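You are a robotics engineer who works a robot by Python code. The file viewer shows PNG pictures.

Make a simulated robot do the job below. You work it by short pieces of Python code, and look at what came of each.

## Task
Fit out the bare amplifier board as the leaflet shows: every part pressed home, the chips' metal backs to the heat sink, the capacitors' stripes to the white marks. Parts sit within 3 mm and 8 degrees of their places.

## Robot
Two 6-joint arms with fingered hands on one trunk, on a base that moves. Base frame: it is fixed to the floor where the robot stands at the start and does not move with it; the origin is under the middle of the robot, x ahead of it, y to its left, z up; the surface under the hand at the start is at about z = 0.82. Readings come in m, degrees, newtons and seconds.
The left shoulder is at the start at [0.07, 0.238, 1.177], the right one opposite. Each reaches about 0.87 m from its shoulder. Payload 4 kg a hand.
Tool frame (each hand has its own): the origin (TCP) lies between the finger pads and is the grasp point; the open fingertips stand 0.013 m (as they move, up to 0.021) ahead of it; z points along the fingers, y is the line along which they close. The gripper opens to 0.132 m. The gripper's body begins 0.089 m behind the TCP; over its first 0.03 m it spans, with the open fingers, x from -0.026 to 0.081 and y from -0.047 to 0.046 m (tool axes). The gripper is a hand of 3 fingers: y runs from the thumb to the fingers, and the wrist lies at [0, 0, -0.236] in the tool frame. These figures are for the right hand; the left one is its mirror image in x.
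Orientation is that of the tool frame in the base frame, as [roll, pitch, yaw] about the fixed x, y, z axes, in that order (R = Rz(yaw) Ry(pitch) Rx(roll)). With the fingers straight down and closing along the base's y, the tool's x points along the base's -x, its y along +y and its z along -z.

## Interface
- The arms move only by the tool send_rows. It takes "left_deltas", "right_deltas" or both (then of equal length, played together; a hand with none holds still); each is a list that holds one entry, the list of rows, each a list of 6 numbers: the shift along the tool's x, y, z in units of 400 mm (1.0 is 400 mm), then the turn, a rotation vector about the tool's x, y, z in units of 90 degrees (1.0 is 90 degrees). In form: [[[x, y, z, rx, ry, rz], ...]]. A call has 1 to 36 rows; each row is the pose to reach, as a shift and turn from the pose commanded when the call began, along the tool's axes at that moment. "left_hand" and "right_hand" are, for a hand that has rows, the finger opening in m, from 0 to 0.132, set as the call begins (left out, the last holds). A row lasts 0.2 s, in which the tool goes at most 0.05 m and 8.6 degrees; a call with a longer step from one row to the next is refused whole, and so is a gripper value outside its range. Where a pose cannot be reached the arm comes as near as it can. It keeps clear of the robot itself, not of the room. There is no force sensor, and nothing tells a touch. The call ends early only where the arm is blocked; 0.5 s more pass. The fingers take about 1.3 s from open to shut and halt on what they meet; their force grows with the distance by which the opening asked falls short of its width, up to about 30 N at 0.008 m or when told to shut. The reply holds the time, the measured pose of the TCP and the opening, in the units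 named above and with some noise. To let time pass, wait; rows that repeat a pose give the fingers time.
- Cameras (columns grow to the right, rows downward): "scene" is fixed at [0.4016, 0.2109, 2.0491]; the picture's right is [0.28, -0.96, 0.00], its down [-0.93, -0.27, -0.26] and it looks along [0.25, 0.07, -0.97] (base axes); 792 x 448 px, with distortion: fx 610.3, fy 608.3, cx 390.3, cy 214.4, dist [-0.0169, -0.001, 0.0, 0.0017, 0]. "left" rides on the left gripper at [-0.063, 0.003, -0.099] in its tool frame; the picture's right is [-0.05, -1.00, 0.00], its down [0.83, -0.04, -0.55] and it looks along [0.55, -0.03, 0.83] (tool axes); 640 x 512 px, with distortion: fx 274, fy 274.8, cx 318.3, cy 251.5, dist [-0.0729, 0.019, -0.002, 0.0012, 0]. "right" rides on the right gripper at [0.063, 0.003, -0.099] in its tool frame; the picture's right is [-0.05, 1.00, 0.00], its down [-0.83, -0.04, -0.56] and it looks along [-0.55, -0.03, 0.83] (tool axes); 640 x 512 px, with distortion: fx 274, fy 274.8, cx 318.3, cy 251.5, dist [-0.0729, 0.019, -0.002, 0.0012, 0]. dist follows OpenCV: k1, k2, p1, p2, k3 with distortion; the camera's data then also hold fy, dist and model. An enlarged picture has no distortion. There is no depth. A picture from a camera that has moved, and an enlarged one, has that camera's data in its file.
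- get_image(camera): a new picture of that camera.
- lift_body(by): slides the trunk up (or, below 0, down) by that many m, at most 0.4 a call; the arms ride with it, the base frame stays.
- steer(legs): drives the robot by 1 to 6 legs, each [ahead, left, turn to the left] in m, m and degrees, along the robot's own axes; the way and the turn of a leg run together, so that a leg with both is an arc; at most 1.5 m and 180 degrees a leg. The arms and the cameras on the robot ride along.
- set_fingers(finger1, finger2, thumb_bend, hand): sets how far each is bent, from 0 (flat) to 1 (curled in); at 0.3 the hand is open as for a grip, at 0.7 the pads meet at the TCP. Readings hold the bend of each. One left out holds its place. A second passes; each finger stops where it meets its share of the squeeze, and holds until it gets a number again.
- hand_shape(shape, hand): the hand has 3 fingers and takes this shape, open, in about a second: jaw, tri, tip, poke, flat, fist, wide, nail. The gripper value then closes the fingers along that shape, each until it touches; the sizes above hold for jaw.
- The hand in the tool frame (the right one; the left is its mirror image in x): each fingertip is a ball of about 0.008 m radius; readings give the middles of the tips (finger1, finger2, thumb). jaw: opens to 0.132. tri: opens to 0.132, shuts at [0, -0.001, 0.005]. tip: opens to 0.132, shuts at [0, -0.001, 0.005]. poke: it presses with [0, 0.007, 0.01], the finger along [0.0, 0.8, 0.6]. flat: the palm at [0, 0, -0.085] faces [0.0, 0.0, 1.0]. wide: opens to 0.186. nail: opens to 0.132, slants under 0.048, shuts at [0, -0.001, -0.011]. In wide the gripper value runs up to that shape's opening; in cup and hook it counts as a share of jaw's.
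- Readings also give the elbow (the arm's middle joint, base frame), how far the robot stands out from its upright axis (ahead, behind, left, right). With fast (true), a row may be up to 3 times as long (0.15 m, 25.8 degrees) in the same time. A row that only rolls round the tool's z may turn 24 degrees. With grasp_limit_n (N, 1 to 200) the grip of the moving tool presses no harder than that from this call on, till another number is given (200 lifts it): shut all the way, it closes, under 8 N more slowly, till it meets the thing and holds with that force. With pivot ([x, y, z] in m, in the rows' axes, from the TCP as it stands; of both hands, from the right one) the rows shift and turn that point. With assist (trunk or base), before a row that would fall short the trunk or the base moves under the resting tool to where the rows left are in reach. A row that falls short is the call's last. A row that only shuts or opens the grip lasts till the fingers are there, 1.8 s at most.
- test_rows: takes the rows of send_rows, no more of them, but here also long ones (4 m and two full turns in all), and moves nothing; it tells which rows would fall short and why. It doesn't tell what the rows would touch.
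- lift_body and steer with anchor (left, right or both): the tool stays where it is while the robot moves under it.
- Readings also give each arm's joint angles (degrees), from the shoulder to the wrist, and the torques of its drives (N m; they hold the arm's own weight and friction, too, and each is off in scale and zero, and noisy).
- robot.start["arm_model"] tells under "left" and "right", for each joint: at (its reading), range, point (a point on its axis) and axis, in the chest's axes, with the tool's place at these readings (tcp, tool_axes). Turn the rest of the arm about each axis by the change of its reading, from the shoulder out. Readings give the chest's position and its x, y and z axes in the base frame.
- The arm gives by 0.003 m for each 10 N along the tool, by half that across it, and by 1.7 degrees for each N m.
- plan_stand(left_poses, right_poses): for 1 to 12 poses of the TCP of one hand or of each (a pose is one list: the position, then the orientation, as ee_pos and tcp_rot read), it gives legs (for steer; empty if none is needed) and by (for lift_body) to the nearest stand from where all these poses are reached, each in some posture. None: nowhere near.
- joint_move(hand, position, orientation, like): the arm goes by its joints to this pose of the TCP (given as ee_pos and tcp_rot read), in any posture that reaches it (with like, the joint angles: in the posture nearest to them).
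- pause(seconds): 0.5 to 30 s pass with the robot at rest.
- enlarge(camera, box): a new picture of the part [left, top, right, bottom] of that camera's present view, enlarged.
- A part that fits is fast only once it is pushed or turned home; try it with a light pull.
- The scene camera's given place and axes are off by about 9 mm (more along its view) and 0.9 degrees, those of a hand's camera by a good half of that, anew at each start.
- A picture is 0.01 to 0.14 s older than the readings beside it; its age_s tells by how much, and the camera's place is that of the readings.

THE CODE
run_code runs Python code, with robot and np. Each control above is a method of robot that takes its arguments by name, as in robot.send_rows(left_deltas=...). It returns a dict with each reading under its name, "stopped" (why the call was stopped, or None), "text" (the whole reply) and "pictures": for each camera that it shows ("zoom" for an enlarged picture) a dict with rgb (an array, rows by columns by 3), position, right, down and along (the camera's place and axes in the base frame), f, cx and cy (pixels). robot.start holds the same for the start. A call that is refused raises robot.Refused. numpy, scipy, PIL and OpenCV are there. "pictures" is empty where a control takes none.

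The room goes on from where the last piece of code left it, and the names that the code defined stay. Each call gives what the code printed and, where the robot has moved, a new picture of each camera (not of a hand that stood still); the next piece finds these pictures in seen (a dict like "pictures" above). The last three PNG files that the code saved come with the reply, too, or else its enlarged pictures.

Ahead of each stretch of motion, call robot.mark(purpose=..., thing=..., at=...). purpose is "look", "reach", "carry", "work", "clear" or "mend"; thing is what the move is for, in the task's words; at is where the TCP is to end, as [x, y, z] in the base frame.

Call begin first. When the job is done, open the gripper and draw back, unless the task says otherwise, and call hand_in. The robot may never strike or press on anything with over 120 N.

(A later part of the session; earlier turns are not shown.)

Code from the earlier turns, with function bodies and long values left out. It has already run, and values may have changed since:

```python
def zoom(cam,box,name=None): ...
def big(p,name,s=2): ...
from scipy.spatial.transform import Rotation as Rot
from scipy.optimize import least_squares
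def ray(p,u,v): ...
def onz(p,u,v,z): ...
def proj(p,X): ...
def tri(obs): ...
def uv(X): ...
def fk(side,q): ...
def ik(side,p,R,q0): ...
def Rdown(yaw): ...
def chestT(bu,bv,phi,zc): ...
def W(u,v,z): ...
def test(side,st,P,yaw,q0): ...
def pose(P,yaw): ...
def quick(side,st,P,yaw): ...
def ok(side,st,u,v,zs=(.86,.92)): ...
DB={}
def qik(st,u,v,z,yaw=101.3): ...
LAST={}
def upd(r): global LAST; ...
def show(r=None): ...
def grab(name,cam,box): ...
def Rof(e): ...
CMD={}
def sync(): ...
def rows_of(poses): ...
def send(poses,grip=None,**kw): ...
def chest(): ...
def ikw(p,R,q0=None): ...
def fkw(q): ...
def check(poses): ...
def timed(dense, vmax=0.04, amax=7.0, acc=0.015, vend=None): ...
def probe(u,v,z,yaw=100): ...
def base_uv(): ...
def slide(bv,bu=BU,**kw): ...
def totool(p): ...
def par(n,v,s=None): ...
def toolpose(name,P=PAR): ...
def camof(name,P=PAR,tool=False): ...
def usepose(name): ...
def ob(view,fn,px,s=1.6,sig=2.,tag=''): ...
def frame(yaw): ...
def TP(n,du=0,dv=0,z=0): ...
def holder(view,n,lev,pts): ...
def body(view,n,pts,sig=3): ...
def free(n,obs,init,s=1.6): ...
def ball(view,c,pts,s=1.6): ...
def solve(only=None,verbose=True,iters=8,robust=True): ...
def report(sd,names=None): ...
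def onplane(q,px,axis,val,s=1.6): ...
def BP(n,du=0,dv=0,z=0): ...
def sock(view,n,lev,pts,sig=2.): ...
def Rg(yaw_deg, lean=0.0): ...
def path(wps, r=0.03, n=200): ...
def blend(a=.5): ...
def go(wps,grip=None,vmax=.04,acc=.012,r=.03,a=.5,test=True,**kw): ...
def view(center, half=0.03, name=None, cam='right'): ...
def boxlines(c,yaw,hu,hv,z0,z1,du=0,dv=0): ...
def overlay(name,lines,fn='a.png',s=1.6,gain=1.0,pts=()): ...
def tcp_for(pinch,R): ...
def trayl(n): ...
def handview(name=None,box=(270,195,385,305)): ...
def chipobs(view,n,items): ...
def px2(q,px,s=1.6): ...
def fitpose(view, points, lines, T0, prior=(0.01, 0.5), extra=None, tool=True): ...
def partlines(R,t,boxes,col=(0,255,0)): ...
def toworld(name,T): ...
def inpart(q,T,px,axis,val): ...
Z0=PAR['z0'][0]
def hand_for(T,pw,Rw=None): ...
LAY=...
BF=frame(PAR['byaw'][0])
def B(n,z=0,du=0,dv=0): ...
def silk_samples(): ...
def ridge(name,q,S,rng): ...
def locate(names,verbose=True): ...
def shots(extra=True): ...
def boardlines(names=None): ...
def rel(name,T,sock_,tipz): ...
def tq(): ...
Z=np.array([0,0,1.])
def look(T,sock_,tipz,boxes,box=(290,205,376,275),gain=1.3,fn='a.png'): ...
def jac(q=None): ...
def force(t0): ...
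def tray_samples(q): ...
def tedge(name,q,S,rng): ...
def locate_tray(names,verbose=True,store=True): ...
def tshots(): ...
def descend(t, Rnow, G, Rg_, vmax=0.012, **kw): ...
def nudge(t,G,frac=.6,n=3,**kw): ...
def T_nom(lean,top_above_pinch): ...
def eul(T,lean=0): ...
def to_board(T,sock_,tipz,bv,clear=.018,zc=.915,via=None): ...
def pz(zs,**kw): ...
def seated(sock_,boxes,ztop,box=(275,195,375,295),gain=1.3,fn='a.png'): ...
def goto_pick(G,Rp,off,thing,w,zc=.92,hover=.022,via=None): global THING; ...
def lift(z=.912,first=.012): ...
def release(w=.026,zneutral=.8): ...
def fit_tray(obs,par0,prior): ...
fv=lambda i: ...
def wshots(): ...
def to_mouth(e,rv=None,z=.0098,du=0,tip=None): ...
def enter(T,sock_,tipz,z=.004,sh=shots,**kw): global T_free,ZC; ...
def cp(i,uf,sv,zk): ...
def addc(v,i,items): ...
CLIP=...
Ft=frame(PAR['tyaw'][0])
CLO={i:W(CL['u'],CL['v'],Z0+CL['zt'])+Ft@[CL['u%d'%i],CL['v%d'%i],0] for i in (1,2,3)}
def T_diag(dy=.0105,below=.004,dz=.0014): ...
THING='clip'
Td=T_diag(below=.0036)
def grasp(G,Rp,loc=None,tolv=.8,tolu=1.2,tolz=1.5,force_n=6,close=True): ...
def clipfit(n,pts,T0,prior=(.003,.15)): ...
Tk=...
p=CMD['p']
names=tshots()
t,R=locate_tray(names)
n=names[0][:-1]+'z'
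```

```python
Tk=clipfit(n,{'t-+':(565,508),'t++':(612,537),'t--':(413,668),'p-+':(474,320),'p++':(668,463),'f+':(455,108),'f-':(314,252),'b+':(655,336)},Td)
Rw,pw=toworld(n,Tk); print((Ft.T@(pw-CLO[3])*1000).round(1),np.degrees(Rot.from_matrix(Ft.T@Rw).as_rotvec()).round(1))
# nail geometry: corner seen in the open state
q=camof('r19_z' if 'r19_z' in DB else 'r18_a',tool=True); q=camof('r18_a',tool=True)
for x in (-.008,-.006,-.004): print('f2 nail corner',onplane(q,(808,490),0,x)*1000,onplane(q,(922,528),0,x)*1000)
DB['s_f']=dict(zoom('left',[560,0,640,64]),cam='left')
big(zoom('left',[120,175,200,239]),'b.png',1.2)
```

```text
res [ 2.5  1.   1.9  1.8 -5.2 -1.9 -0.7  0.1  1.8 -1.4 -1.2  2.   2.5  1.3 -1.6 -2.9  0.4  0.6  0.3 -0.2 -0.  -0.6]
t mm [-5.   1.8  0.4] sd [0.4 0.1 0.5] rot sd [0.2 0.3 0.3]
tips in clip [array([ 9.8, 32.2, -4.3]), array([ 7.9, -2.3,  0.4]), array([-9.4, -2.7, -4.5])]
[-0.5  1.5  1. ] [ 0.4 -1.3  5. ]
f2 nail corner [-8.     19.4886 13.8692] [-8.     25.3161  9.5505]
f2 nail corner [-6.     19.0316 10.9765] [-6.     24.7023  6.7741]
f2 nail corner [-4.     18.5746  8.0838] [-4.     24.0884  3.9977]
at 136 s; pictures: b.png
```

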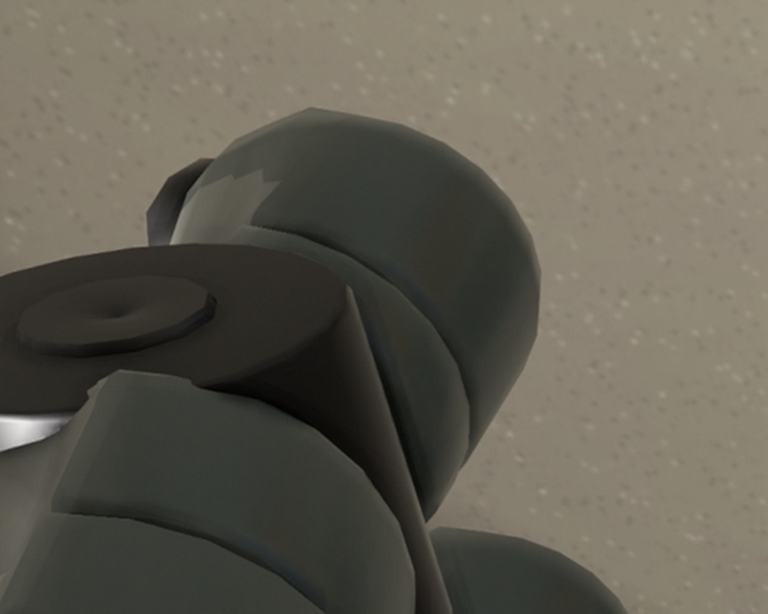

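```python
def T_end(dy=.0238,below=.003,dz=.0012):
    e2=np.array([-.012,dy,dz]); e2/=np.linalg.norm(e2); e3=-Z-e2*(-Z@e2); e3/=np.linalg.norm(e3); Rtp=np.stack([np.cross(e2,e3),e2,e3],1)
    return Rtp,np.array([-.006,0,.004])+e3*below
Te=T_end(); CLO[3]=CLO[3]+Ft@[.0003,.001,0]; G,Rp=hand_for(Te,CLO[3],Ft); print(uv(G),Rot.from_matrix(Rp).as_euler('xyz',degrees=True))
robot.mark(purpose='mend',thing='clip',at=list(G)); p=CMD['p']; R=CMD['R']
send([(p,R)],grip=.026)
go([(p+Z*.012,R),(G+Z*.02,Rp),(G+Z*.012,Rp)],vmax=.02,acc=.007,r=.006,a=0)
names=tshots(); t,R=locate_tray(names); print((uv(t-G)*1000).round(1))
n=names[0][:-1]+'z'; handview(n,box=(262,175,392,295)); overlay(n,partlines(Ft,CLO[3],CLIP),gain=1.5)
```

```text
[0.8116 0.3408 0.8643] [ 177.6979    1.1602 -143.3498]
t 137.4 tcp uvz [0.8122 0.3454 0.8658] rot [176.8, 3.8, 148.7] w 0.0283 | base uv [0.1972 0.2434] phi 35.8 chest z 1.3939 | q [23.4, 3.6, 0.0, 70.1, 0.4, -89.4, -12.8]
   err uvz mm [ 0.1 -0.5 -1.6] rot [-0.1   0.05  0.07]
t 140.6 tcp uvz [0.8124 0.3414 0.8748] rot [178.0, 1.1, -143.5] w 0.026 | base uv [0.1971 0.2433] phi 35.8 chest z 1.3939 | q [24.9, 6.5, 0.0, 69.2, 7.7, -92.8, -81.5]
   err uvz mm [ 0.8  0.6 -1.5] rot [-0.3  -0.07 -0.16]
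   tray: n 41 rms mm 0.11 d [-0.5  0.2 -0.9] [-0.03 -0.01 -0.34] sd [0.15 0.21 0.43] tcp [812.  341.6 873.9]
[0.3 0.8 9.7]
at 141 s; pictures: scene, right, a.png
```

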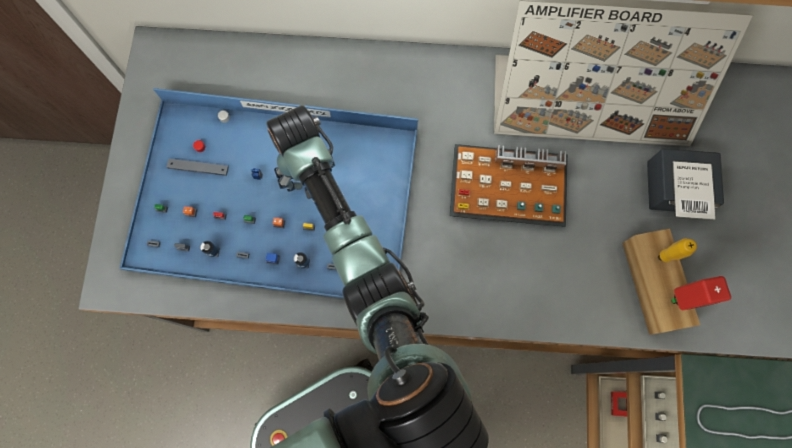

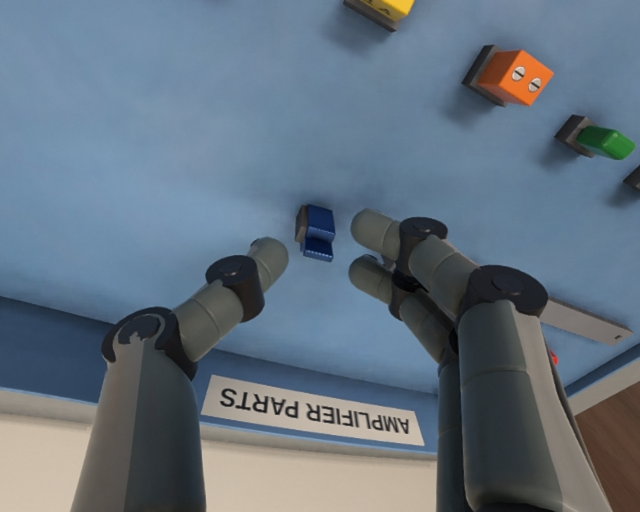

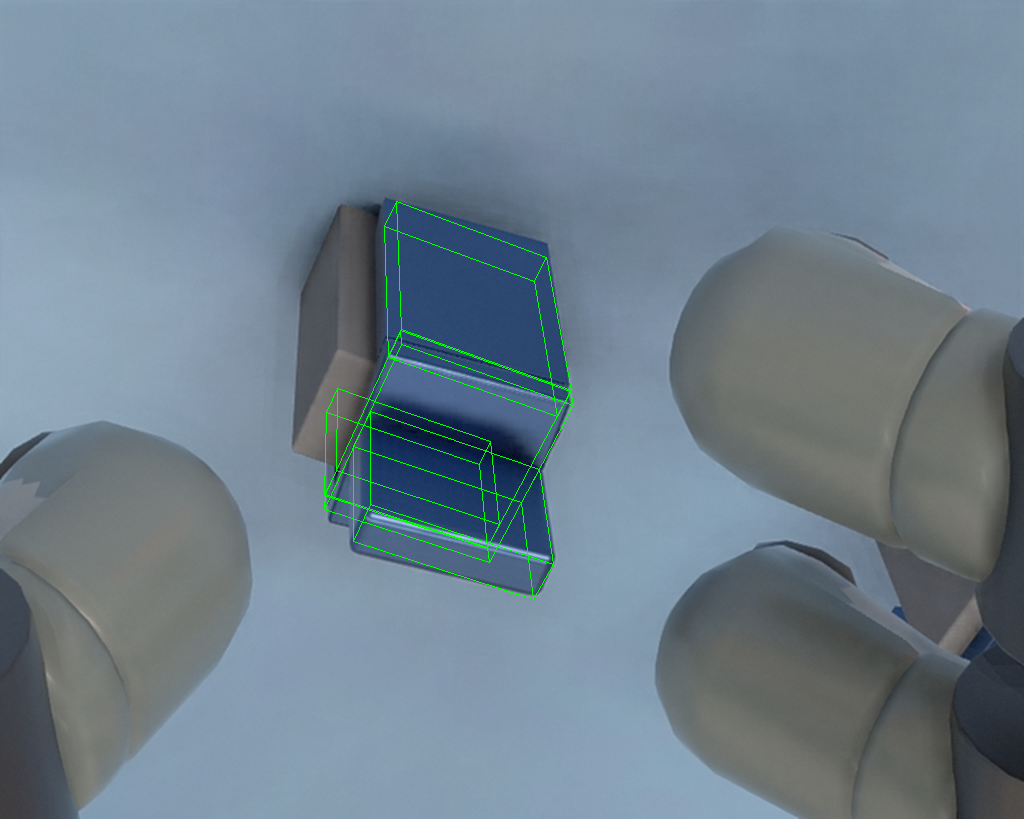

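```python
CM={'t-+':(-.0016,.0067,0),'t++':(.0016,.0067,0),'t--':(-.0016,-.0067,0),'t+-':(.0016,-.0067,0),'p-+':(-.0075,.0067,-.012),'p++':(.0075,.0067,-.012),'p--':(-.0075,-.0067,-.012),'p+-':(.0075,-.0067,-.012),'f+':(-.0078,.0067,-.0356),'f-':(-.0078,-.0067,-.0356),'b+':(.008,.0067,-.026)}
Tw=fitpose(n,[(CM[k],px) for k,px in {'t--':(367,513),'t-+':(555,559),'t+-':(350,552),'t++':(539,597),'p--':(391,356),'p-+':(571,403),'f-':(384,198),'f+':(547,244)}.items()],[],(Ft,CLO[3]),prior=(.0006,.08),tool=False)
print((Ft.T@(Tw[1]-CLO[3])*1000).round(1),np.degrees(Rot.from_matrix(Ft.T@Tw[0]).as_rotvec()).round(1))
yw=Rot.from_matrix(Ft.T@Tw[0]).as_rotvec()[2]
G,Rp=hand_for(Te,Tw[1],Ft@frame(yw*.6))
robot.mark(purpose='reach',thing='clip',at=list(G))
grasp(G,Rp,close=False,tolv=1.0,tolu=.7,tolz=1.0)
upd(robot.set_fingers(finger1=0.58,finger2=0.697,thumb_bend=0.692,hand='right')); show(); tq(); print(LAST['right_bend'])
names=tshots(); t,R=locate_tray(names)
n=names[0][:-1]+'z'; handview(n,box=(275,195,375,295)); overlay(n,partlines(*Tw,CLIP),gain=1.5)
```

```text
res [-0.2  1.2 -0.2  1.5  1.3  0.2 -0.3  0.3 -0.1 -2.4 -1.  -1.9  1.9  0.8 -1.4  0.2  0.3  0.2  0.4 -0.1  0.2  1. ]
t mm [734.  497.1 863.6] sd [0.2 0.2 0.4] rot sd [0.3 0.3 0.5]
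[0.2 0.1 0.2] [-0.3  0.9  4.6]
   tray: n 41 rms mm 0.11 d [-0.5  0.2 -0.8] [-0.03 -0.01 -0.33] sd [0.15 0.21 0.43] tcp [812.  341.6 874. ]
t 141.8 tcp uvz [0.8132 0.339  0.8637] rot [177.7, 1.2, -140.3] w 0.0261 | base uv [0.1971 0.2433] phi 35.8 chest z 1.3939 | q [25.1, 6.7, 0.0, 67.2, 8.3, -90.9, -85.1]
   err uvz mm [ 1.6 -0.8 -3.1] rot [-0.31 -0.13 -0.2 ]
   tray: n 32 rms mm 0.11 d [-0.7  1.4  0.3] [-0.02  0.01 -0.32] sd [0.16 0.28 0.46] tcp [812.5 340.4 864. ]
   off [ 0.6 -0.2 -0.5]
t 143.1 tcp uvz [0.8131 0.3391 0.8638] rot [177.7, 1.2, -140.3] w 0.0272 | base uv [0.1971 0.2433] phi 35.8 chest z 1.3939 | q [25.1, 6.7, 0.0, 67.2, 8.3, -90.9, -85.1]
   torques [12.37, 1.19, -0.14, 5.69, -0.04, -0.08, 0.07] tips [[0.0124, 0.0289, 0.0056], [-0.012, 0.0119, 0.0062], [0.0002, -0.0109, 0.0051]]
[0.57, 0.67, 0.69]
   tray: n 32 rms mm 0.11 d [-0.7  1.4  0.3] [-0.02  0.01 -0.34] sd [0.16 0.28 0.46] tcp [812.4 340.5 864.1]
at 143 s; pictures: scene, right, a.png
```

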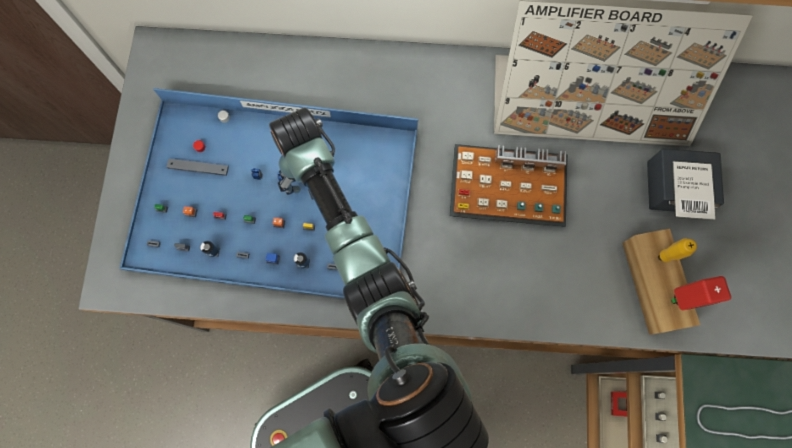

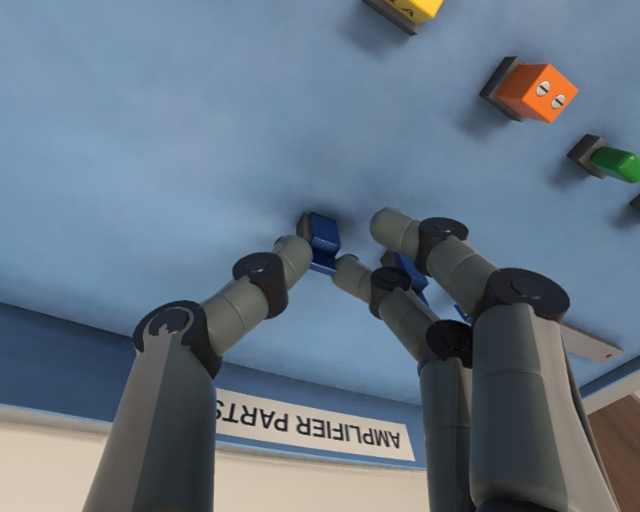

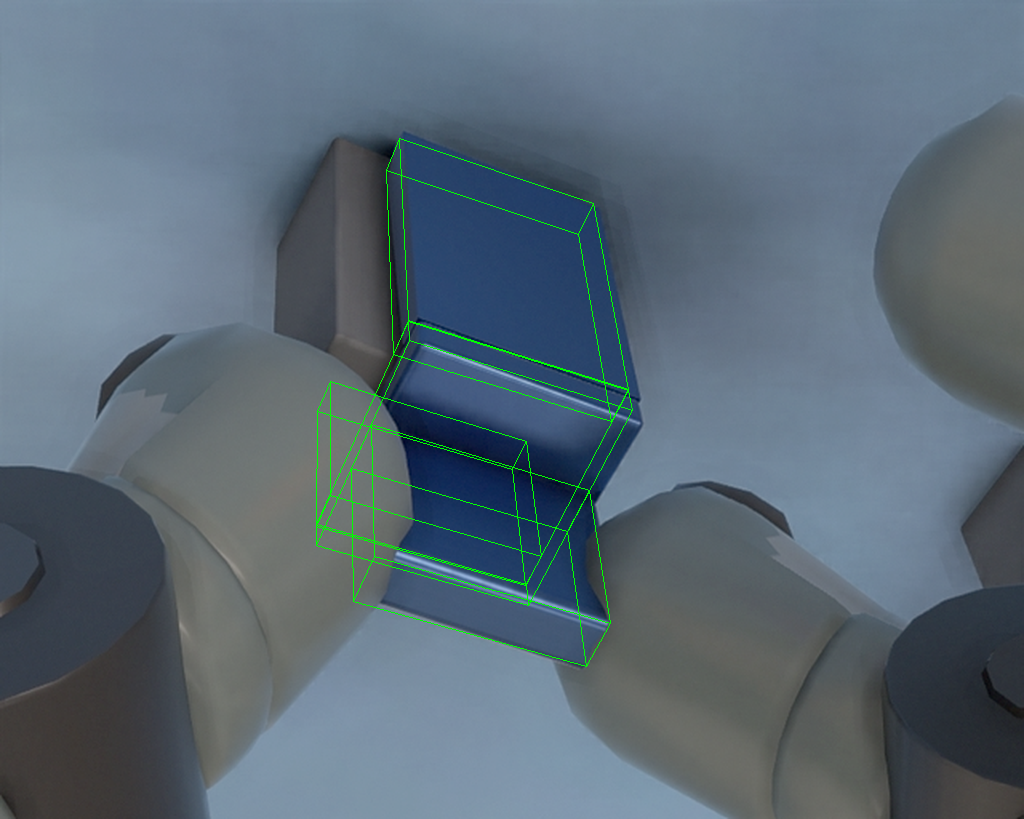

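```python
robot.mark(purpose='carry',thing='clip',at=list(CMD['p']*[1,1,0]+Z*.925))
go([(CMD['p']*[1,1,0]+Z*.925,CMD['R'])],vmax=.012,acc=.003,a=0,test=False); tq()
n=handview(box=(275,195,375,295)); overlay(n,[],gain=1.6); print(n)
```

```text
t 145.2 tcp uvz [0.8122 0.3402 0.9244] rot [177.7, 1.2, -140.3] w 0.0261 | base uv [0.1971 0.2433] phi 35.8 chest z 1.3939 | q [25.4, 7.5, 0.0, 77.3, 9.2, -101.3, -83.8]
   err uvz mm [ 0.6  0.4 -0.6] rot [-0.31 -0.13 -0.2 ]
   torques [12.13, 1.44, -0.41, 5.6, 0.01, -0.1, 0.05] tips [[0.0124, 0.0289, 0.0056], [-0.0122, 0.0128, 0.0066], [-0.0006, -0.0106, 0.0026]]
r61_a
at 145 s; pictures: scene, right, a.png
```

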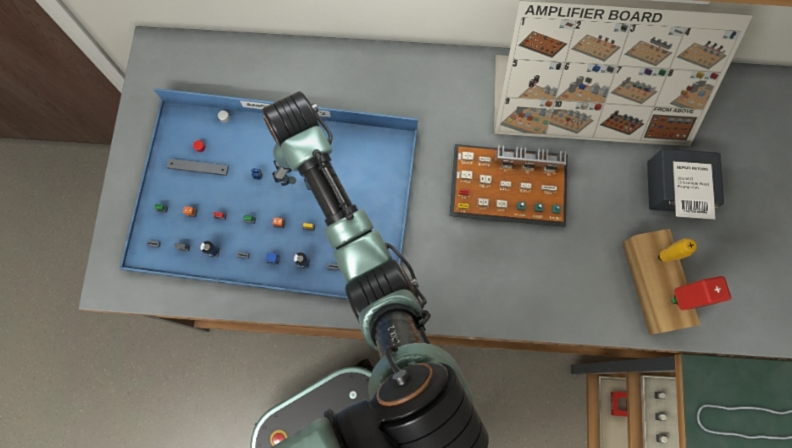

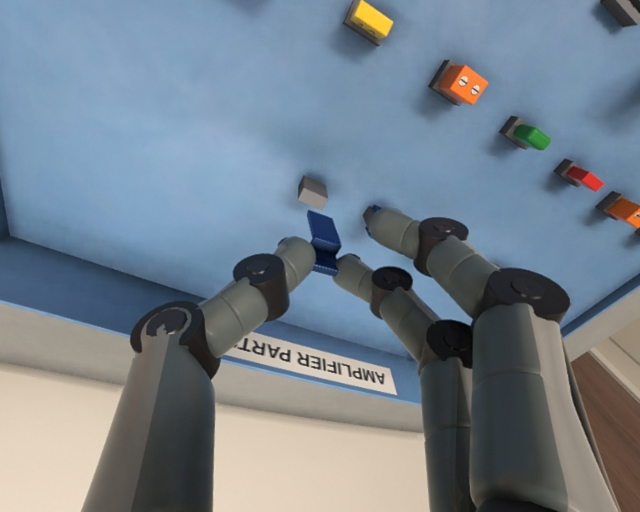

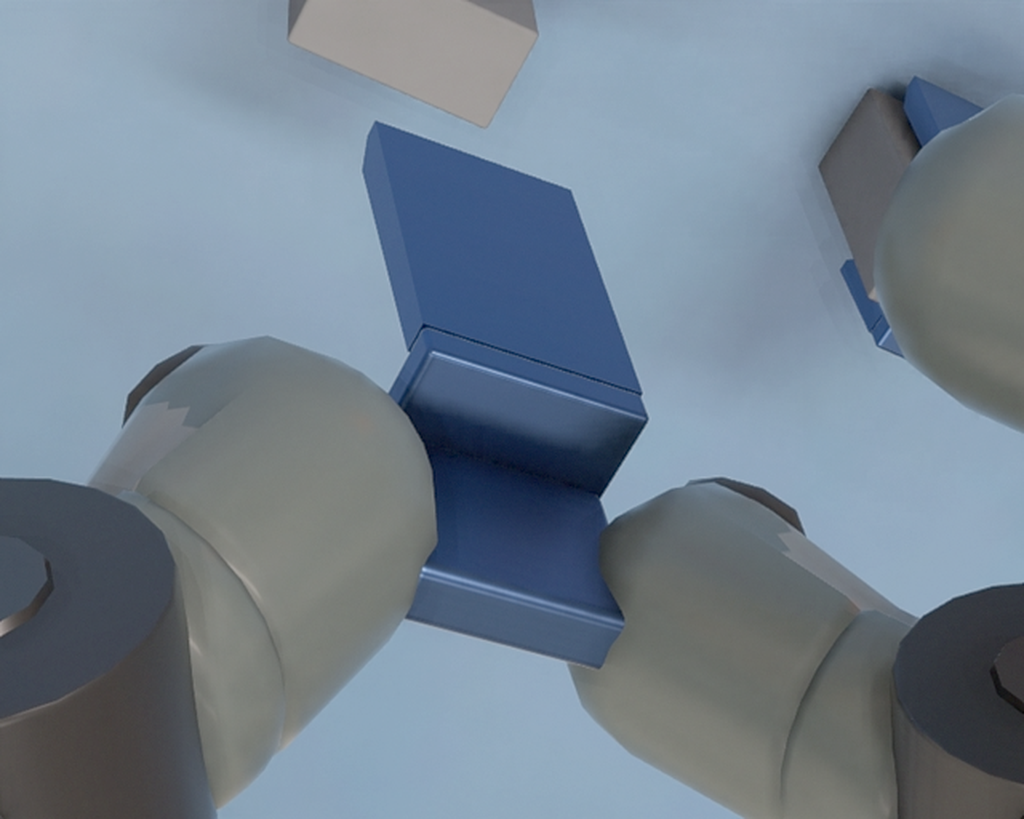

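```python
CM.update({'l-':(-.0076,-.0067,-.014),'l+':(-.0076,.0067,-.014),'r+':(-.0016,.0067,-.012)})
def clipfit(n,pts,T0,prior=(.003,.15)):
    T=fitpose(n,[(CM[k],px) for k,px in pts.items()],[],T0,prior=prior)
    print('tips in clip',[(T[0].T@(np.array(x)-T[1])*1000).round(1) for x in LAST['right_fingertips']],'turn',np.degrees(Rot.from_matrix(T0[0].T@T[0]).as_rotvec()).round(1)); return T
Tk=clipfit(n,{'f-':(376,121),'f+':(571,190),'p--':(430,350),'p-+':(648,417),'t-+':(625,620),'t++':(600,669),'l-':(424,325),'l+':(641,392),'r+':(599,497)},Te)
print(inpart(camof(n,tool=True),Tk,(363,170),1,-.0067),inpart(camof(n,tool=True),Tk,(409,351),1,-.0067))
for i in (1,2,3): LAY['C%d'%i]=(39.7,LAY['IC%d'%i][1])
CT=.0516   # top of the tab when home
ph,Rh=hand_for(Tk,B('C3',CT+.03)); print(uv(ph),Rot.from_matrix(Rh).as_euler('xyz',degrees=True),uv(Rh[:,2])); robot.mark(purpose='carry',thing=THING,at=list(ph))
slide(.115)
go([(ph+Z*.02,Rh),(ph,Rh)],acc=.007,r=.015,a=0); tq()
e,rv,zv=look(Tk,'C3',-CT,CLIP,box=(255,150,405,295),gain=1.4)
```

```text
res [ 3.8  1.5 -0.   0.2 -0.6 -1.7 -3.5 -1.6  3.7  4.8  2.4  0.9  0.5 -0.4 -3.1 -0.3 -3.2 -3.4 -0.2  0.6  0.   0.6  0.5  0.2]
t mm [-6.6  1.9  1. ] sd [0.4 0.1 0.5] rot sd [0.3 0.4 0.4]
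tips in clip [array([-29.6,  15.2,  -3.1]), array([-0.2, 13. , -3.6]), array([  0.8, -13.4,  -3.7])] turn [-6.2  1.7 -1.9]
[ -4.5021  -6.7    -35.1875] [ -5.5455  -6.7    -14.1492]
[ 0.8872 -0.1602  0.9185] [ 172.9259    5.5329 -140.3128] [ 0.0256  0.1538 -0.9878]
t 147.1 tcp uvz [0.8145 0.2102 0.9229] rot [177.7, 1.2, -140.2] w 0.0261 | base uv [0.201  0.1171] phi 36.1 chest z 1.3935 | q [25.4, 7.5, 0.0, 77.2, 9.2, -101.2, -83.8]
t 151.3 tcp uvz [ 0.8853 -0.1612  0.9181] rot [172.9, 5.2, -140.4] w 0.026 | base uv [0.2011 0.1172] phi 36.1 chest z 1.3931 | q [-2.2, 60.9, 0.0, 66.7, 72.0, -73.4, -105.6]
   err uvz mm [-1.9 -1.  -0.4] rot [-0.14  0.31 -0.08]
   torques [5.16, 14.43, -0.2, 2.42, 0.15, 0.01, 0.12] tips [[0.0124, 0.0289, 0.0056], [-0.0122, 0.0128, 0.0066], [-0.0006, -0.0106, 0.0026]]
   located: n 177 rms mm 0.1 d [0.3 2.4 0.6] [-0.28 -0.3  -0.11] sd [0.13 0.12 0.15] tcp [ 885.5 -158.8  918.7]
   tip rel socket mm [-1.6  1.  30.2] rot [-0.4  0.  -0.2]
   view r62_z
at 151 s; pictures: scene, right, left, a.png
```

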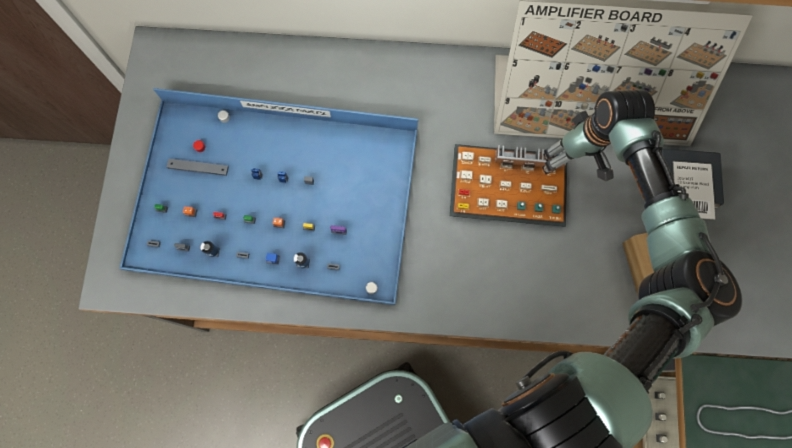

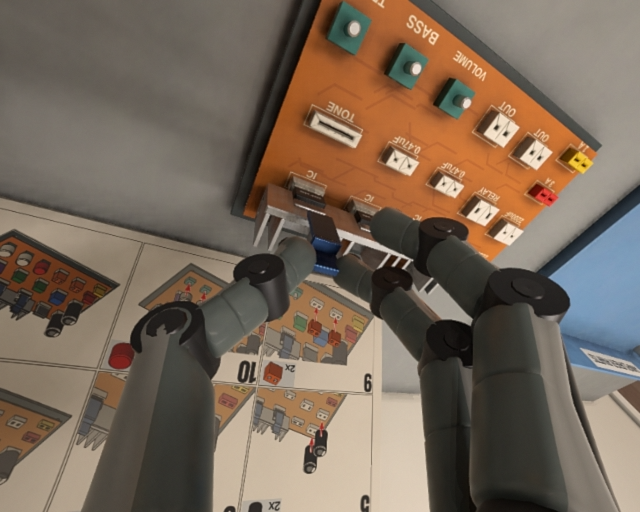

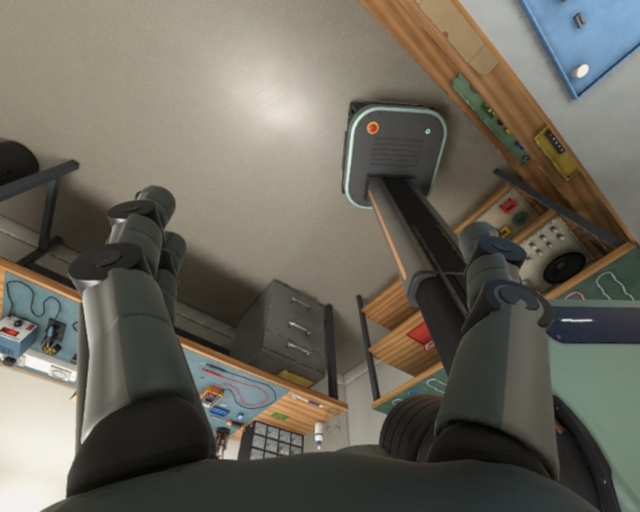

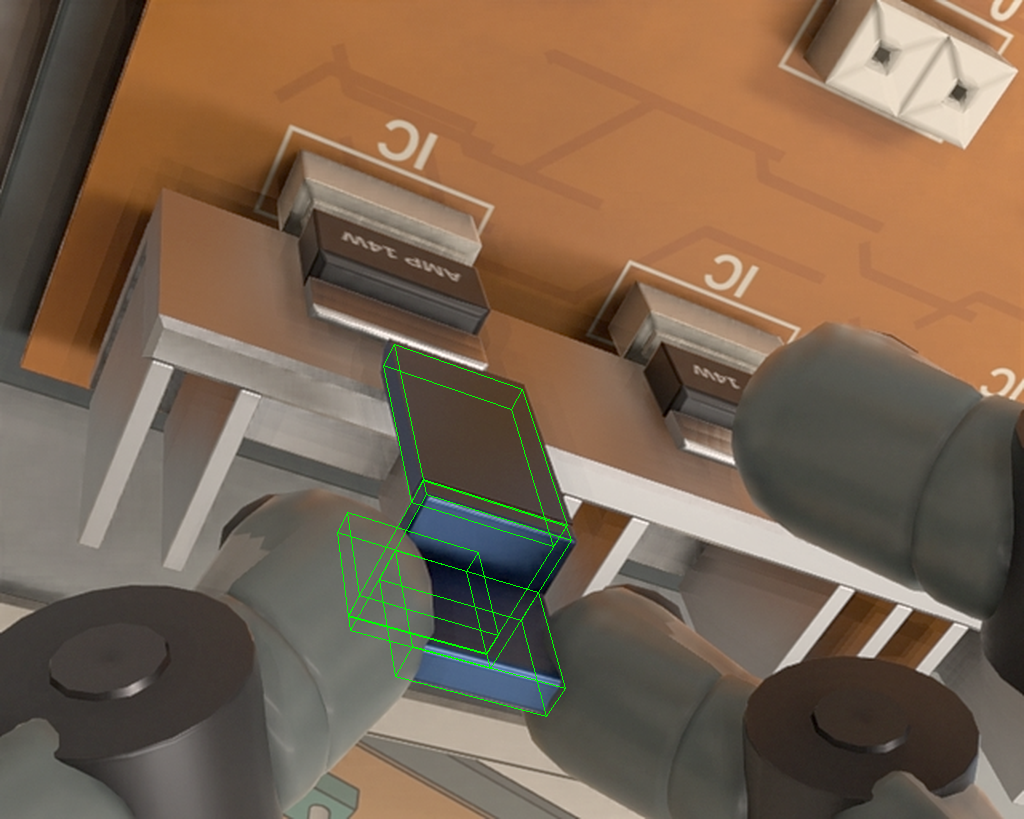

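```python
q=camof(zv); TB=(BF,B('IC3',0,du=-.037))
for nm,px,z in [('wall front',(160,317),.0376),('wall back',(142,355),.0376),('wall front',(735,521),.0376),('wall back',(700,537),.0376),('chip front',(318,253),.0222),('chip front',(490,313),.0222)]: print(nm,inpart(q,TB,px,2,z).round(1))
print('wall corner on v=-25:',inpart(q,TB,(160,317),1,-.025).round(1),inpart(q,TB,(142,355),1,-.025).round(1),inpart(q,TB,(163,188),1,-.025).round(1))
# joint shape fit of the clip over three close views
first=[k for k in DB if k.endswith('_a') and abs(DB[k].get('tcp',np.zeros(3))[2]-.8843)<.0002][0]; print(first,[k for k in DB if k.endswith('_z')][-9:])
zz=[k for k in DB if k.endswith('_z')]
VIEWS={'r61_a':{'f-':(376,121),'f+':(571,190),'p--':(430,350),'p-+':(648,417),'t-+':(625,620),'t++':(600,669),'l-':(424,325),'l+':(641,392),'r+':(599,497)},
 zz[-3]:{'t--':(367,513),'t-+':(555,559),'t+-':(350,552),'t++':(539,597),'p--':(391,356),'p-+':(571,403),'f-':(384,198),'f+':(547,244),'p+-':(327,521)},
 zz[-5]:{'t-+':(552,521),'t++':(599,552),'t--':(376,660),'t+-':(421,691),'p-+':(461,332),'p++':(645,474),'f+':(427,111),'f-':(281,250),'b+':(622,340),'l+':(459,309)}}
def CMof(s):
    t,w,hp,up,uf,hf,ub,hb,hl=s
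    return {'t-+':(-t,w,0),'t++':(t,w,0),'t--':(-t,-w,0),'t+-':(t,-w,0),'p-+':(-up,w,-hp),'p++':(up,w,-hp),'p--':(-up,-w,-hp),'p+-':(up,-w,-hp),'f+':(-uf,w,-hf),'f-':(-uf,-w,-hf),'b+':(ub,w,-hb),'l-':(-up,-w,-hl),'l+':(-up,w,-hl),'r+':(-t,w,-hp)}
s0=np.array([.0016,.007,.012,.0075,.0078,.0356,.008,.026,.014]); inits=[Tk,Te,Td]
def f(x):
    M=CMof(x[:9]); r=[]
    for i,(v,pts) in enumerate(VIEWS.items()):
        d=x[9+6*i:15+6*i]; R=Rot.from_rotvec(d[3:]).as_matrix()@inits[i][0]; t=inits[i][1]+d[:3]; q=camof(v,tool=True)
        for k,px in pts.items(): r+=list((proj(q,R@np.array(M[k])+t)[0]-px2(q,px))/1.3)
    return np.r_[r,(x[:9]-s0)/np.array([.001,.0001,.001,.001,.001,.0004,.001,.001,.001])]
s=least_squares(f,np.r_[s0,np.zeros(18)],x_scale=.001); print(np.sqrt((s.fun**2).mean()),(s.x[:9]*1000).round(2),(s.x[9:12]*1000).round(2),np.degrees(s.x[12:15]).round(2))
```

```text
wall front [ 40.1 -24.7  37.6]
wall back [ 44.6 -24.9  37.6]
wall front [41.1 41.8 37.6]
wall back [44.4 39.2 37.6]
chip front [35.1 -9.6 22.2]
chip front [34.7 10.5 22.2]
wall corner on v=-25: [ 39.1 -25.   39.4] [ 44.4 -25.   38. ] [ 39.7 -25.    9.8]
r46_a ['r51_z', 'r52_z', 'r53_z', 'r54_z', 'r55_z', 'r56_z', 'r57_z', 'r60_z', 'r62_z']
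0.8899108656945188 [ 1.82  7.08 11.1   7.94  7.69 35.44  8.9  25.55 13.44] [-2.07 -0.25  3.17] [0.04 1.59 0.79]
at 151 s; pictures: none, as the robot has not moved
```

```python
s0=np.array([.0016,.0067,.012,.0075,.0078,.0356,.008,.026,.014,.0067])
def CMof(s):
    t,w,hp,up,uf,hf,ub,hb,hl,wt=s
    return {'t-+':(-t,wt,0),'t++':(t,wt,0),'t--':(-t,-wt,0),'t+-':(t,-wt,0),'p-+':(-up,w,-hp),'p++':(up,w,-hp),'p--':(-up,-w,-hp),'p+-':(up,-w,-hp),'f+':(-uf,w,-hf),'f-':(-uf,-w,-hf),'b+':(ub,w,-hb),'l-':(-up,-w,-hl),'l+':(-up,w,-hl),'r+':(-t,wt,-hp)}
def f(x):
    M=CMof(x[:10]); r=[]
    for i,(v,pts) in enumerate(VIEWS.items()):
        d=x[10+6*i:16+6*i]; R=Rot.from_rotvec(d[3:]).as_matrix()@inits[i][0]; t=inits[i][1]+d[:3]; q=camof(v,tool=True)
        for k,px in pts.items(): r+=list((proj(q,R@np.array(M[k])+t)[0]-px2(q,px))/1.3)
        if i: r.append((toworld(v,(R,t))[1][2]-(Z0+.0389))/.0003)
    return np.r_[r,(x[:10]-s0)/.001]
s=least_squares(f,np.r_[s0,np.zeros(18)],x_scale=.001); print(np.sqrt((s.fun**2).mean()),(s.x[:10]*1000).round(2),(s.x[10:13]*1000).round(2),np.degrees(s.x[13:16]).round(2))
CM=CMof(s.x[:10]); Tk=(Rot.from_rotvec(s.x[13:16]).as_matrix()@Tk[0],Tk[1]+s.x[10:13])
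print([(Tk[0].T@(np.array(x)-Tk[1])*1000).round(1) for x in LAST['right_fingertips']])
print(inpart(camof('r61_a',tool=True),Tk,(363,170),1,-s.x[1]),inpart(camof('r61_a',tool=True),Tk,(409,351),1,-s.x[1]))
e,rv=rel(zv,Tk,'C3',-.03)
```

```text
0.7855937071394652 [ 1.74  6.9  10.85  7.58  7.2  35.24  8.82 25.49 13.18  6.65] [ 0.37 -0.11  0.01] [-0.23  0.88  0.38]
[array([-29.3,  15.3,  -3.4]), array([ 0. , 13.3, -3.5]), array([  1.1, -13.1,  -3.6])]
[ -4.5151  -6.8976 -33.5523] [ -5.7566  -6.8976 -13.0182]
   tip rel socket mm [-2.4  0.8 51.8] rot [-0.6  0.9 -0.4]
at 151 s; pictures: none, as the robot has not moved
```

```python
for i in (1,2,3): LAY['C%d'%i]=(39.5,LAY['IC%d'%i][1])
CLIP=[(-.0017,.0017,-.0067,.0067,-.011,0),(-.0076,.0076,-.0069,.0069,-.0132,-.011),(-.0074,-.005,-.0069,.0069,-.0352,-.0132),(.0055,.008,-.0069,.0069,-.0255,-.0132)]
CT=.0508
e,rv=rel(zv,Tk,'C3',-.0255); to_mouth(e,rv,z=.0395,tip=.026)
e,rv,zv=look(Tk,'C3',-.0255,CLIP,box=(265,175,385,295),gain=1.4)
```

```text
tip rel socket mm [-2.1  0.8 56.3] rot [-0.6  0.9 -0.4]
t 152.7 tcp uvz [ 0.8877 -0.1607  0.9019] rot [172.7, 6.5, -140.2] w 0.026 | base uv [0.2011 0.1172] phi 36.1 chest z 1.3931 | q [-1.0, 58.6, 0.0, 63.7, 70.9, -71.6, -108.6]
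   err uvz mm [-1.1  0.6  0.2] rot [ 0.03  0.19 -0.3 ]
   located: n 160 rms mm 0.09 d [-0.2  1.   0.2] [-0.27 -0.19  0.02] sd [0.1  0.09 0.14] tcp [ 887.6 -159.6  902.1]
   tip rel socket mm [ 0.3  0.3 39.8] rot [ 0.2 -0.  -0.1]
   view r63_z
at 153 s; pictures: scene, right, a.png
```

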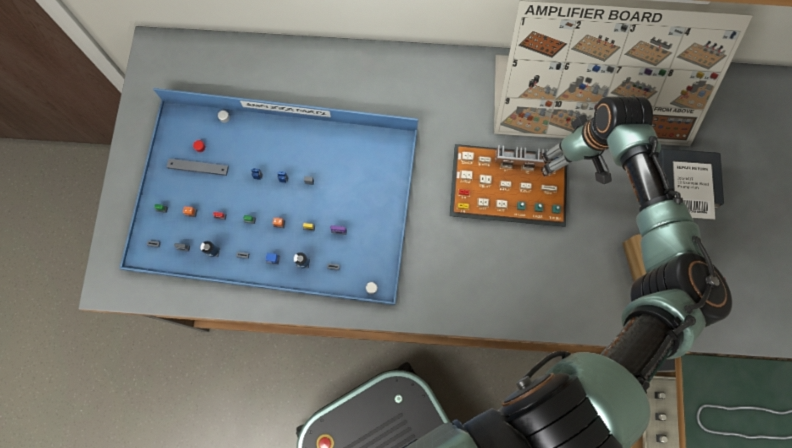

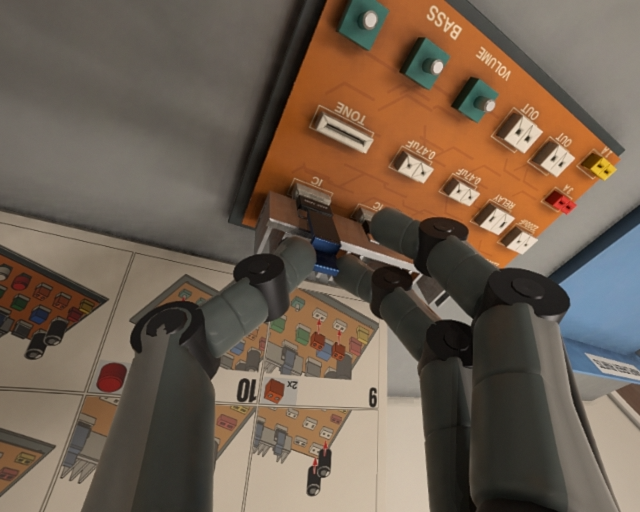

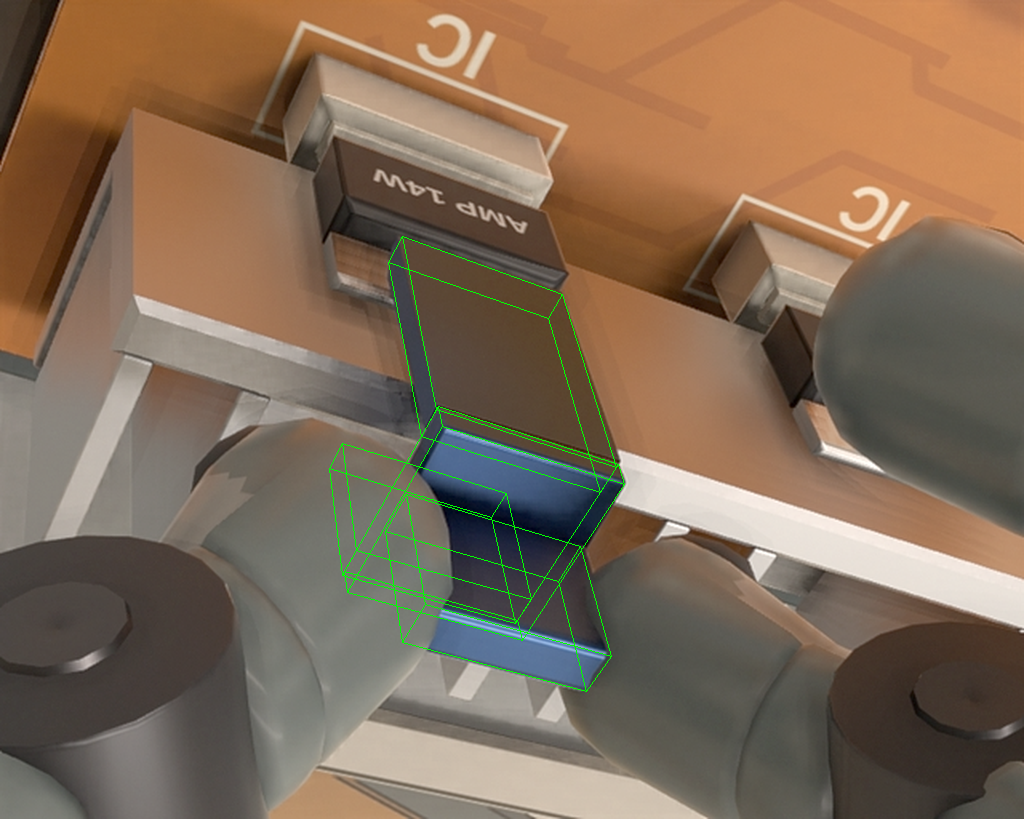

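```python
enter(Tk,'C3',-CT,z=.003); tq()
e,rv,zv=look(Tk,'C3',-CT,CLIP,box=(265,175,385,295),gain=1.4)
```

```text
located: n 159 rms mm 0.09 d [-0.2  1.   0.2] [-0.27 -0.19  0.02] sd [0.1  0.09 0.14] tcp [ 887.6 -159.6  902.1]
   tip rel socket mm [ 0.3  0.4 14.5] rot [ 0.2 -0.  -0.1]
t 154.3 tcp uvz [ 0.8876 -0.1606  0.89  ] rot [172.6, 6.5, -140.2] w 0.026 | base uv [0.2011 0.1172] phi 36.1 chest z 1.3931 | q [0.2, 57.0, 0.0, 61.8, 69.4, -71.3, -109.9]
   err uvz mm [-1.   1.  -0.2] rot [ 0.12  0.24 -0.29]
   hand pushes with uvz N [ 0.1  0.2 -0. ]
   torques [5.34, 13.9, -0.33, 2.68, 0.09, 0.0, 0.09] tips [[0.0124, 0.0289, 0.0056], [-0.0122, 0.0128, 0.0066], [-0.0006, -0.0106, 0.0026]]
   located: n 144 rms mm 0.09 d [-0.3  0.7  1.4] [-0.34 -0.16 -0.01] sd [0.1  0.09 0.14] tcp [ 887.3 -159.9  891.4]
   tip rel socket mm [-0.   0.1  3.8] rot [ 0.2  0.1 -0.1]
   view r65_z
at 154 s; pictures: scene, right, a.png
```

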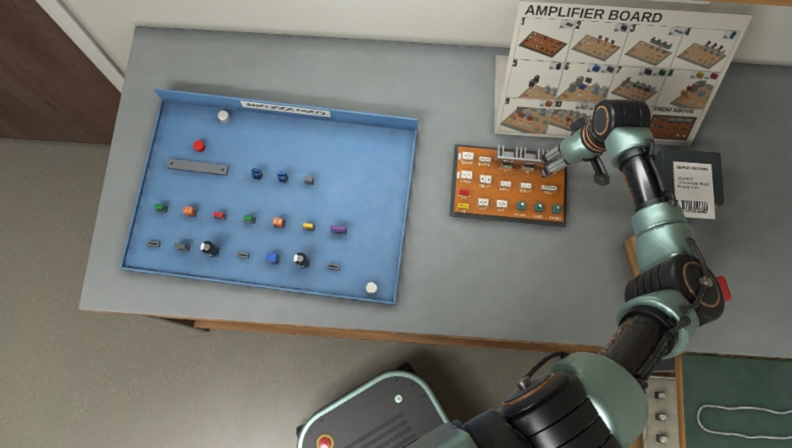

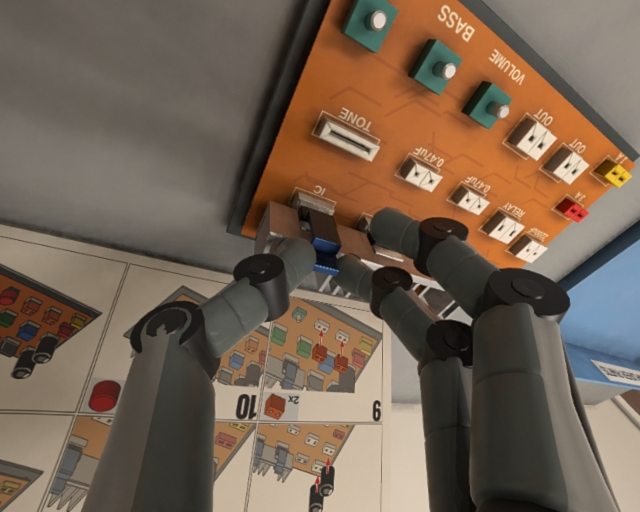

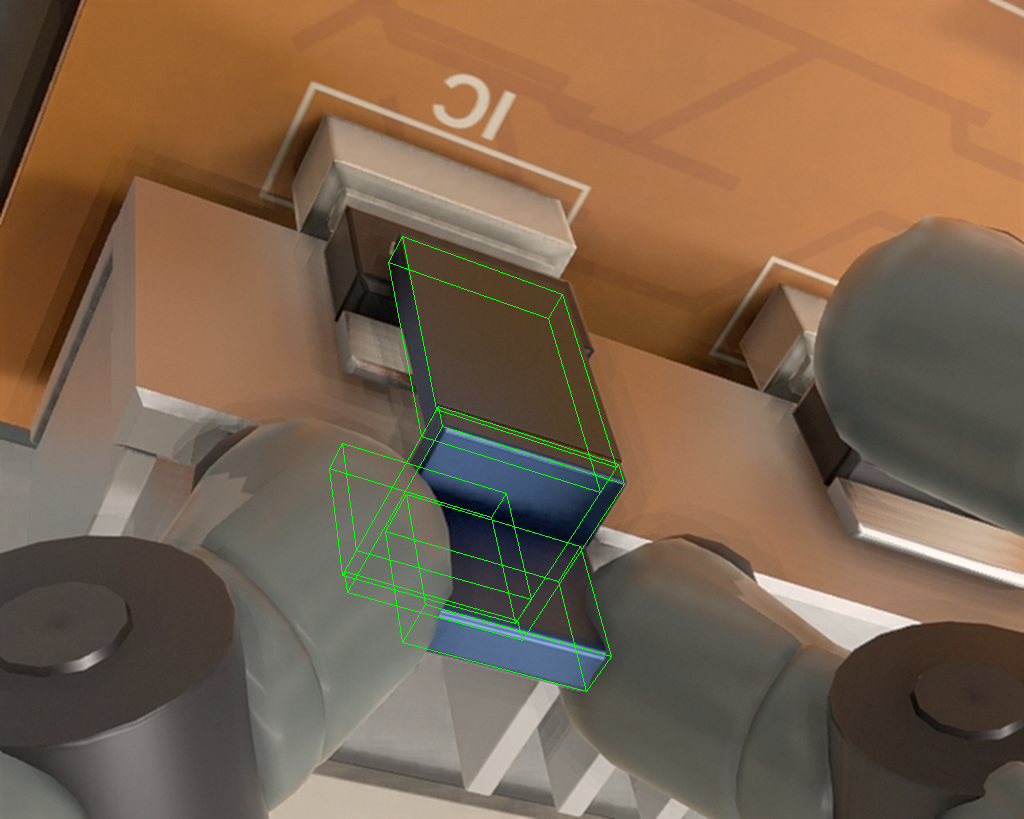

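```python
pz([1.5,0,-1.5,-3,-4.5,-5.5,-5.5]); tq()
names=shots(); locate(names); rel(names[0],Tk,'C3',-CT); zv=names[0][:-1]+'z'; grab(zv,'right',[265,175,385,295]); overlay(zv,partlines(BF,B('C3',CT),CLIP),gain=1.4)
```

```text
t 156.0 tcp uvz [ 0.8886 -0.1609  0.8884] rot [173.2, 6.8, -140.0] w 0.0249 | base uv [0.201  0.1172] phi 36.1 chest z 1.3943 | q [1.4, 56.1, 0.0, 60.4, 68.1, -71.3, -110.9]
   err uvz mm [-0.   0.7  6.7] rot [-0.26 -0.31 -0.16]
   hand pushes with uvz N [  2.    1.6 -14. ]
   torques [1.85, 8.43, -0.29, 1.06, -0.12, 0.28, 0.08] tips [[0.0124, 0.0289, 0.0056], [-0.0122, 0.0139, 0.0071], [-0.0009, -0.0089, 0.0042]]
   located: n 133 rms mm 0.09 d [-1.   0.3  1. ] [-0.3  0.  -0.1] sd [0.09 0.09 0.14] tcp [ 887.6 -160.6  889.4]
   tip rel socket mm [ 0.7 -0.9  1.8] rot [-0.2 -0.3 -0.1]
at 156 s; pictures: scene, left, a.png
```

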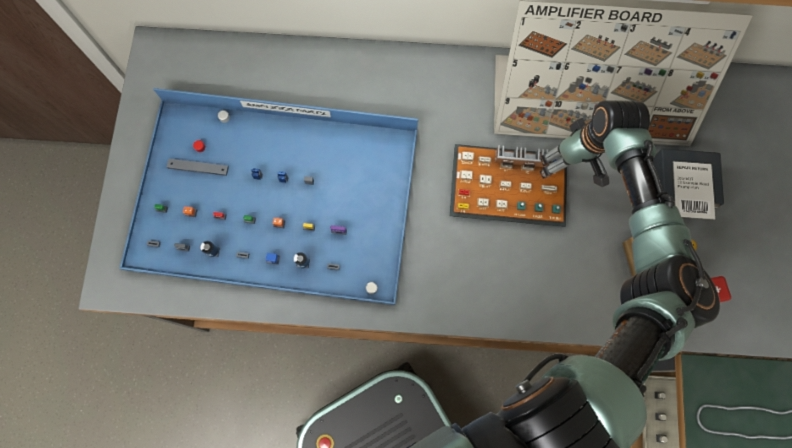

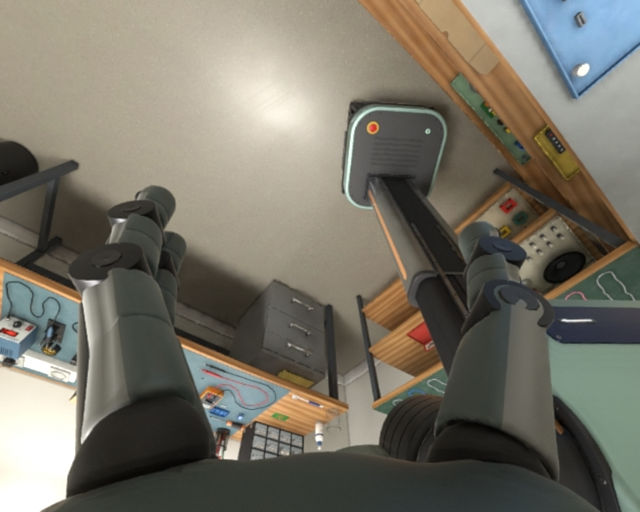

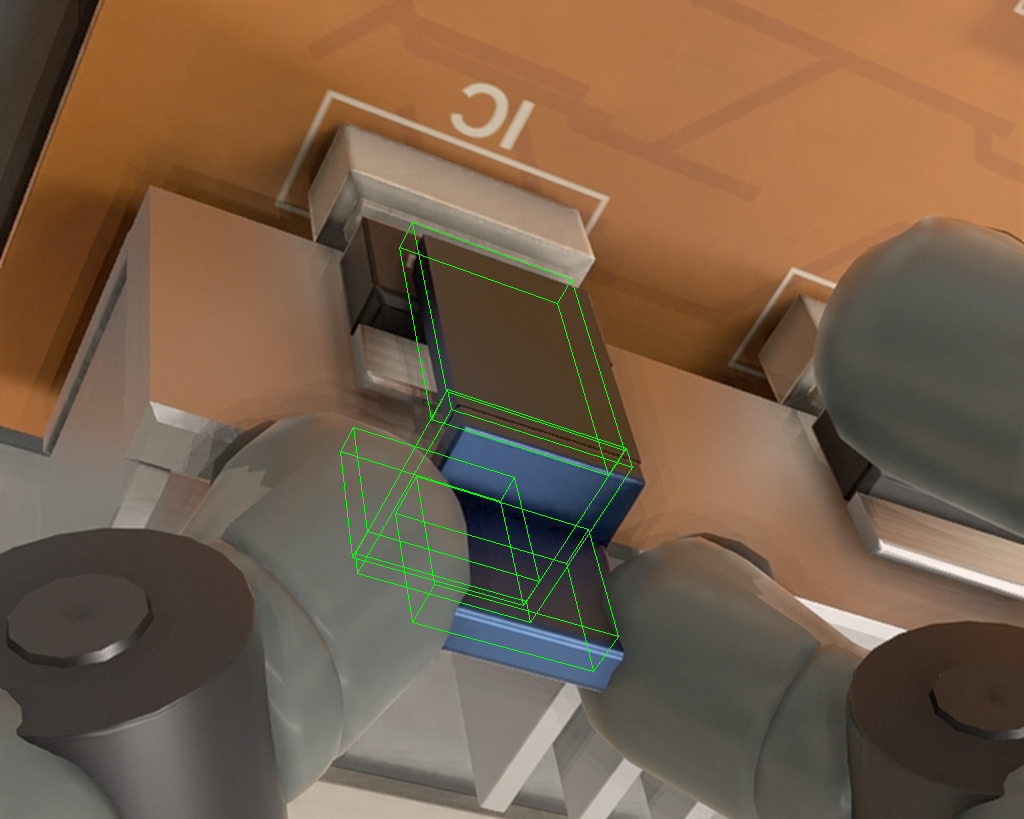

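```python
pz([-2,1.5,4,5.5,5.5]); tq()
names=shots(); locate(names); rel(names[0],Tk,'C3',-CT); zv=names[0][:-1]+'z'; grab(zv,'right',[265,175,385,295]); overlay(zv,partlines(BF,B('C3',CT),CLIP),gain=1.4)
```

```text
t 157.2 tcp uvz [ 0.8874 -0.1608  0.8931] rot [172.8, 6.5, -140.1] w 0.028 | base uv [0.2011 0.1173] phi 36.1 chest z 1.3941 | q [0.1, 57.2, 0.0, 62.1, 69.6, -71.4, -109.8]
   err uvz mm [-1.2  0.9  0.4] rot [-0.06  0.14 -0.21]
   hand pushes with uvz N [0.  0.3 0.7]
   torques [5.3, 14.3, -0.31, 2.88, 0.21, 0.05, 0.12] tips [[0.0124, 0.0289, 0.0056], [-0.0125, 0.0114, 0.0055], [0.0001, -0.012, 0.0051]]
   located: n 149 rms mm 0.09 d [0.  0.6 0.1] [-0.25 -0.09 -0.09] sd [0.09 0.09 0.14] tcp [ 887.4 -160.2  893.2]
   tip rel socket mm [ 0.1 -0.2  5.5] rot [ 0.1  0.  -0.1]
at 157 s; pictures: scene, right, left, a.png
```

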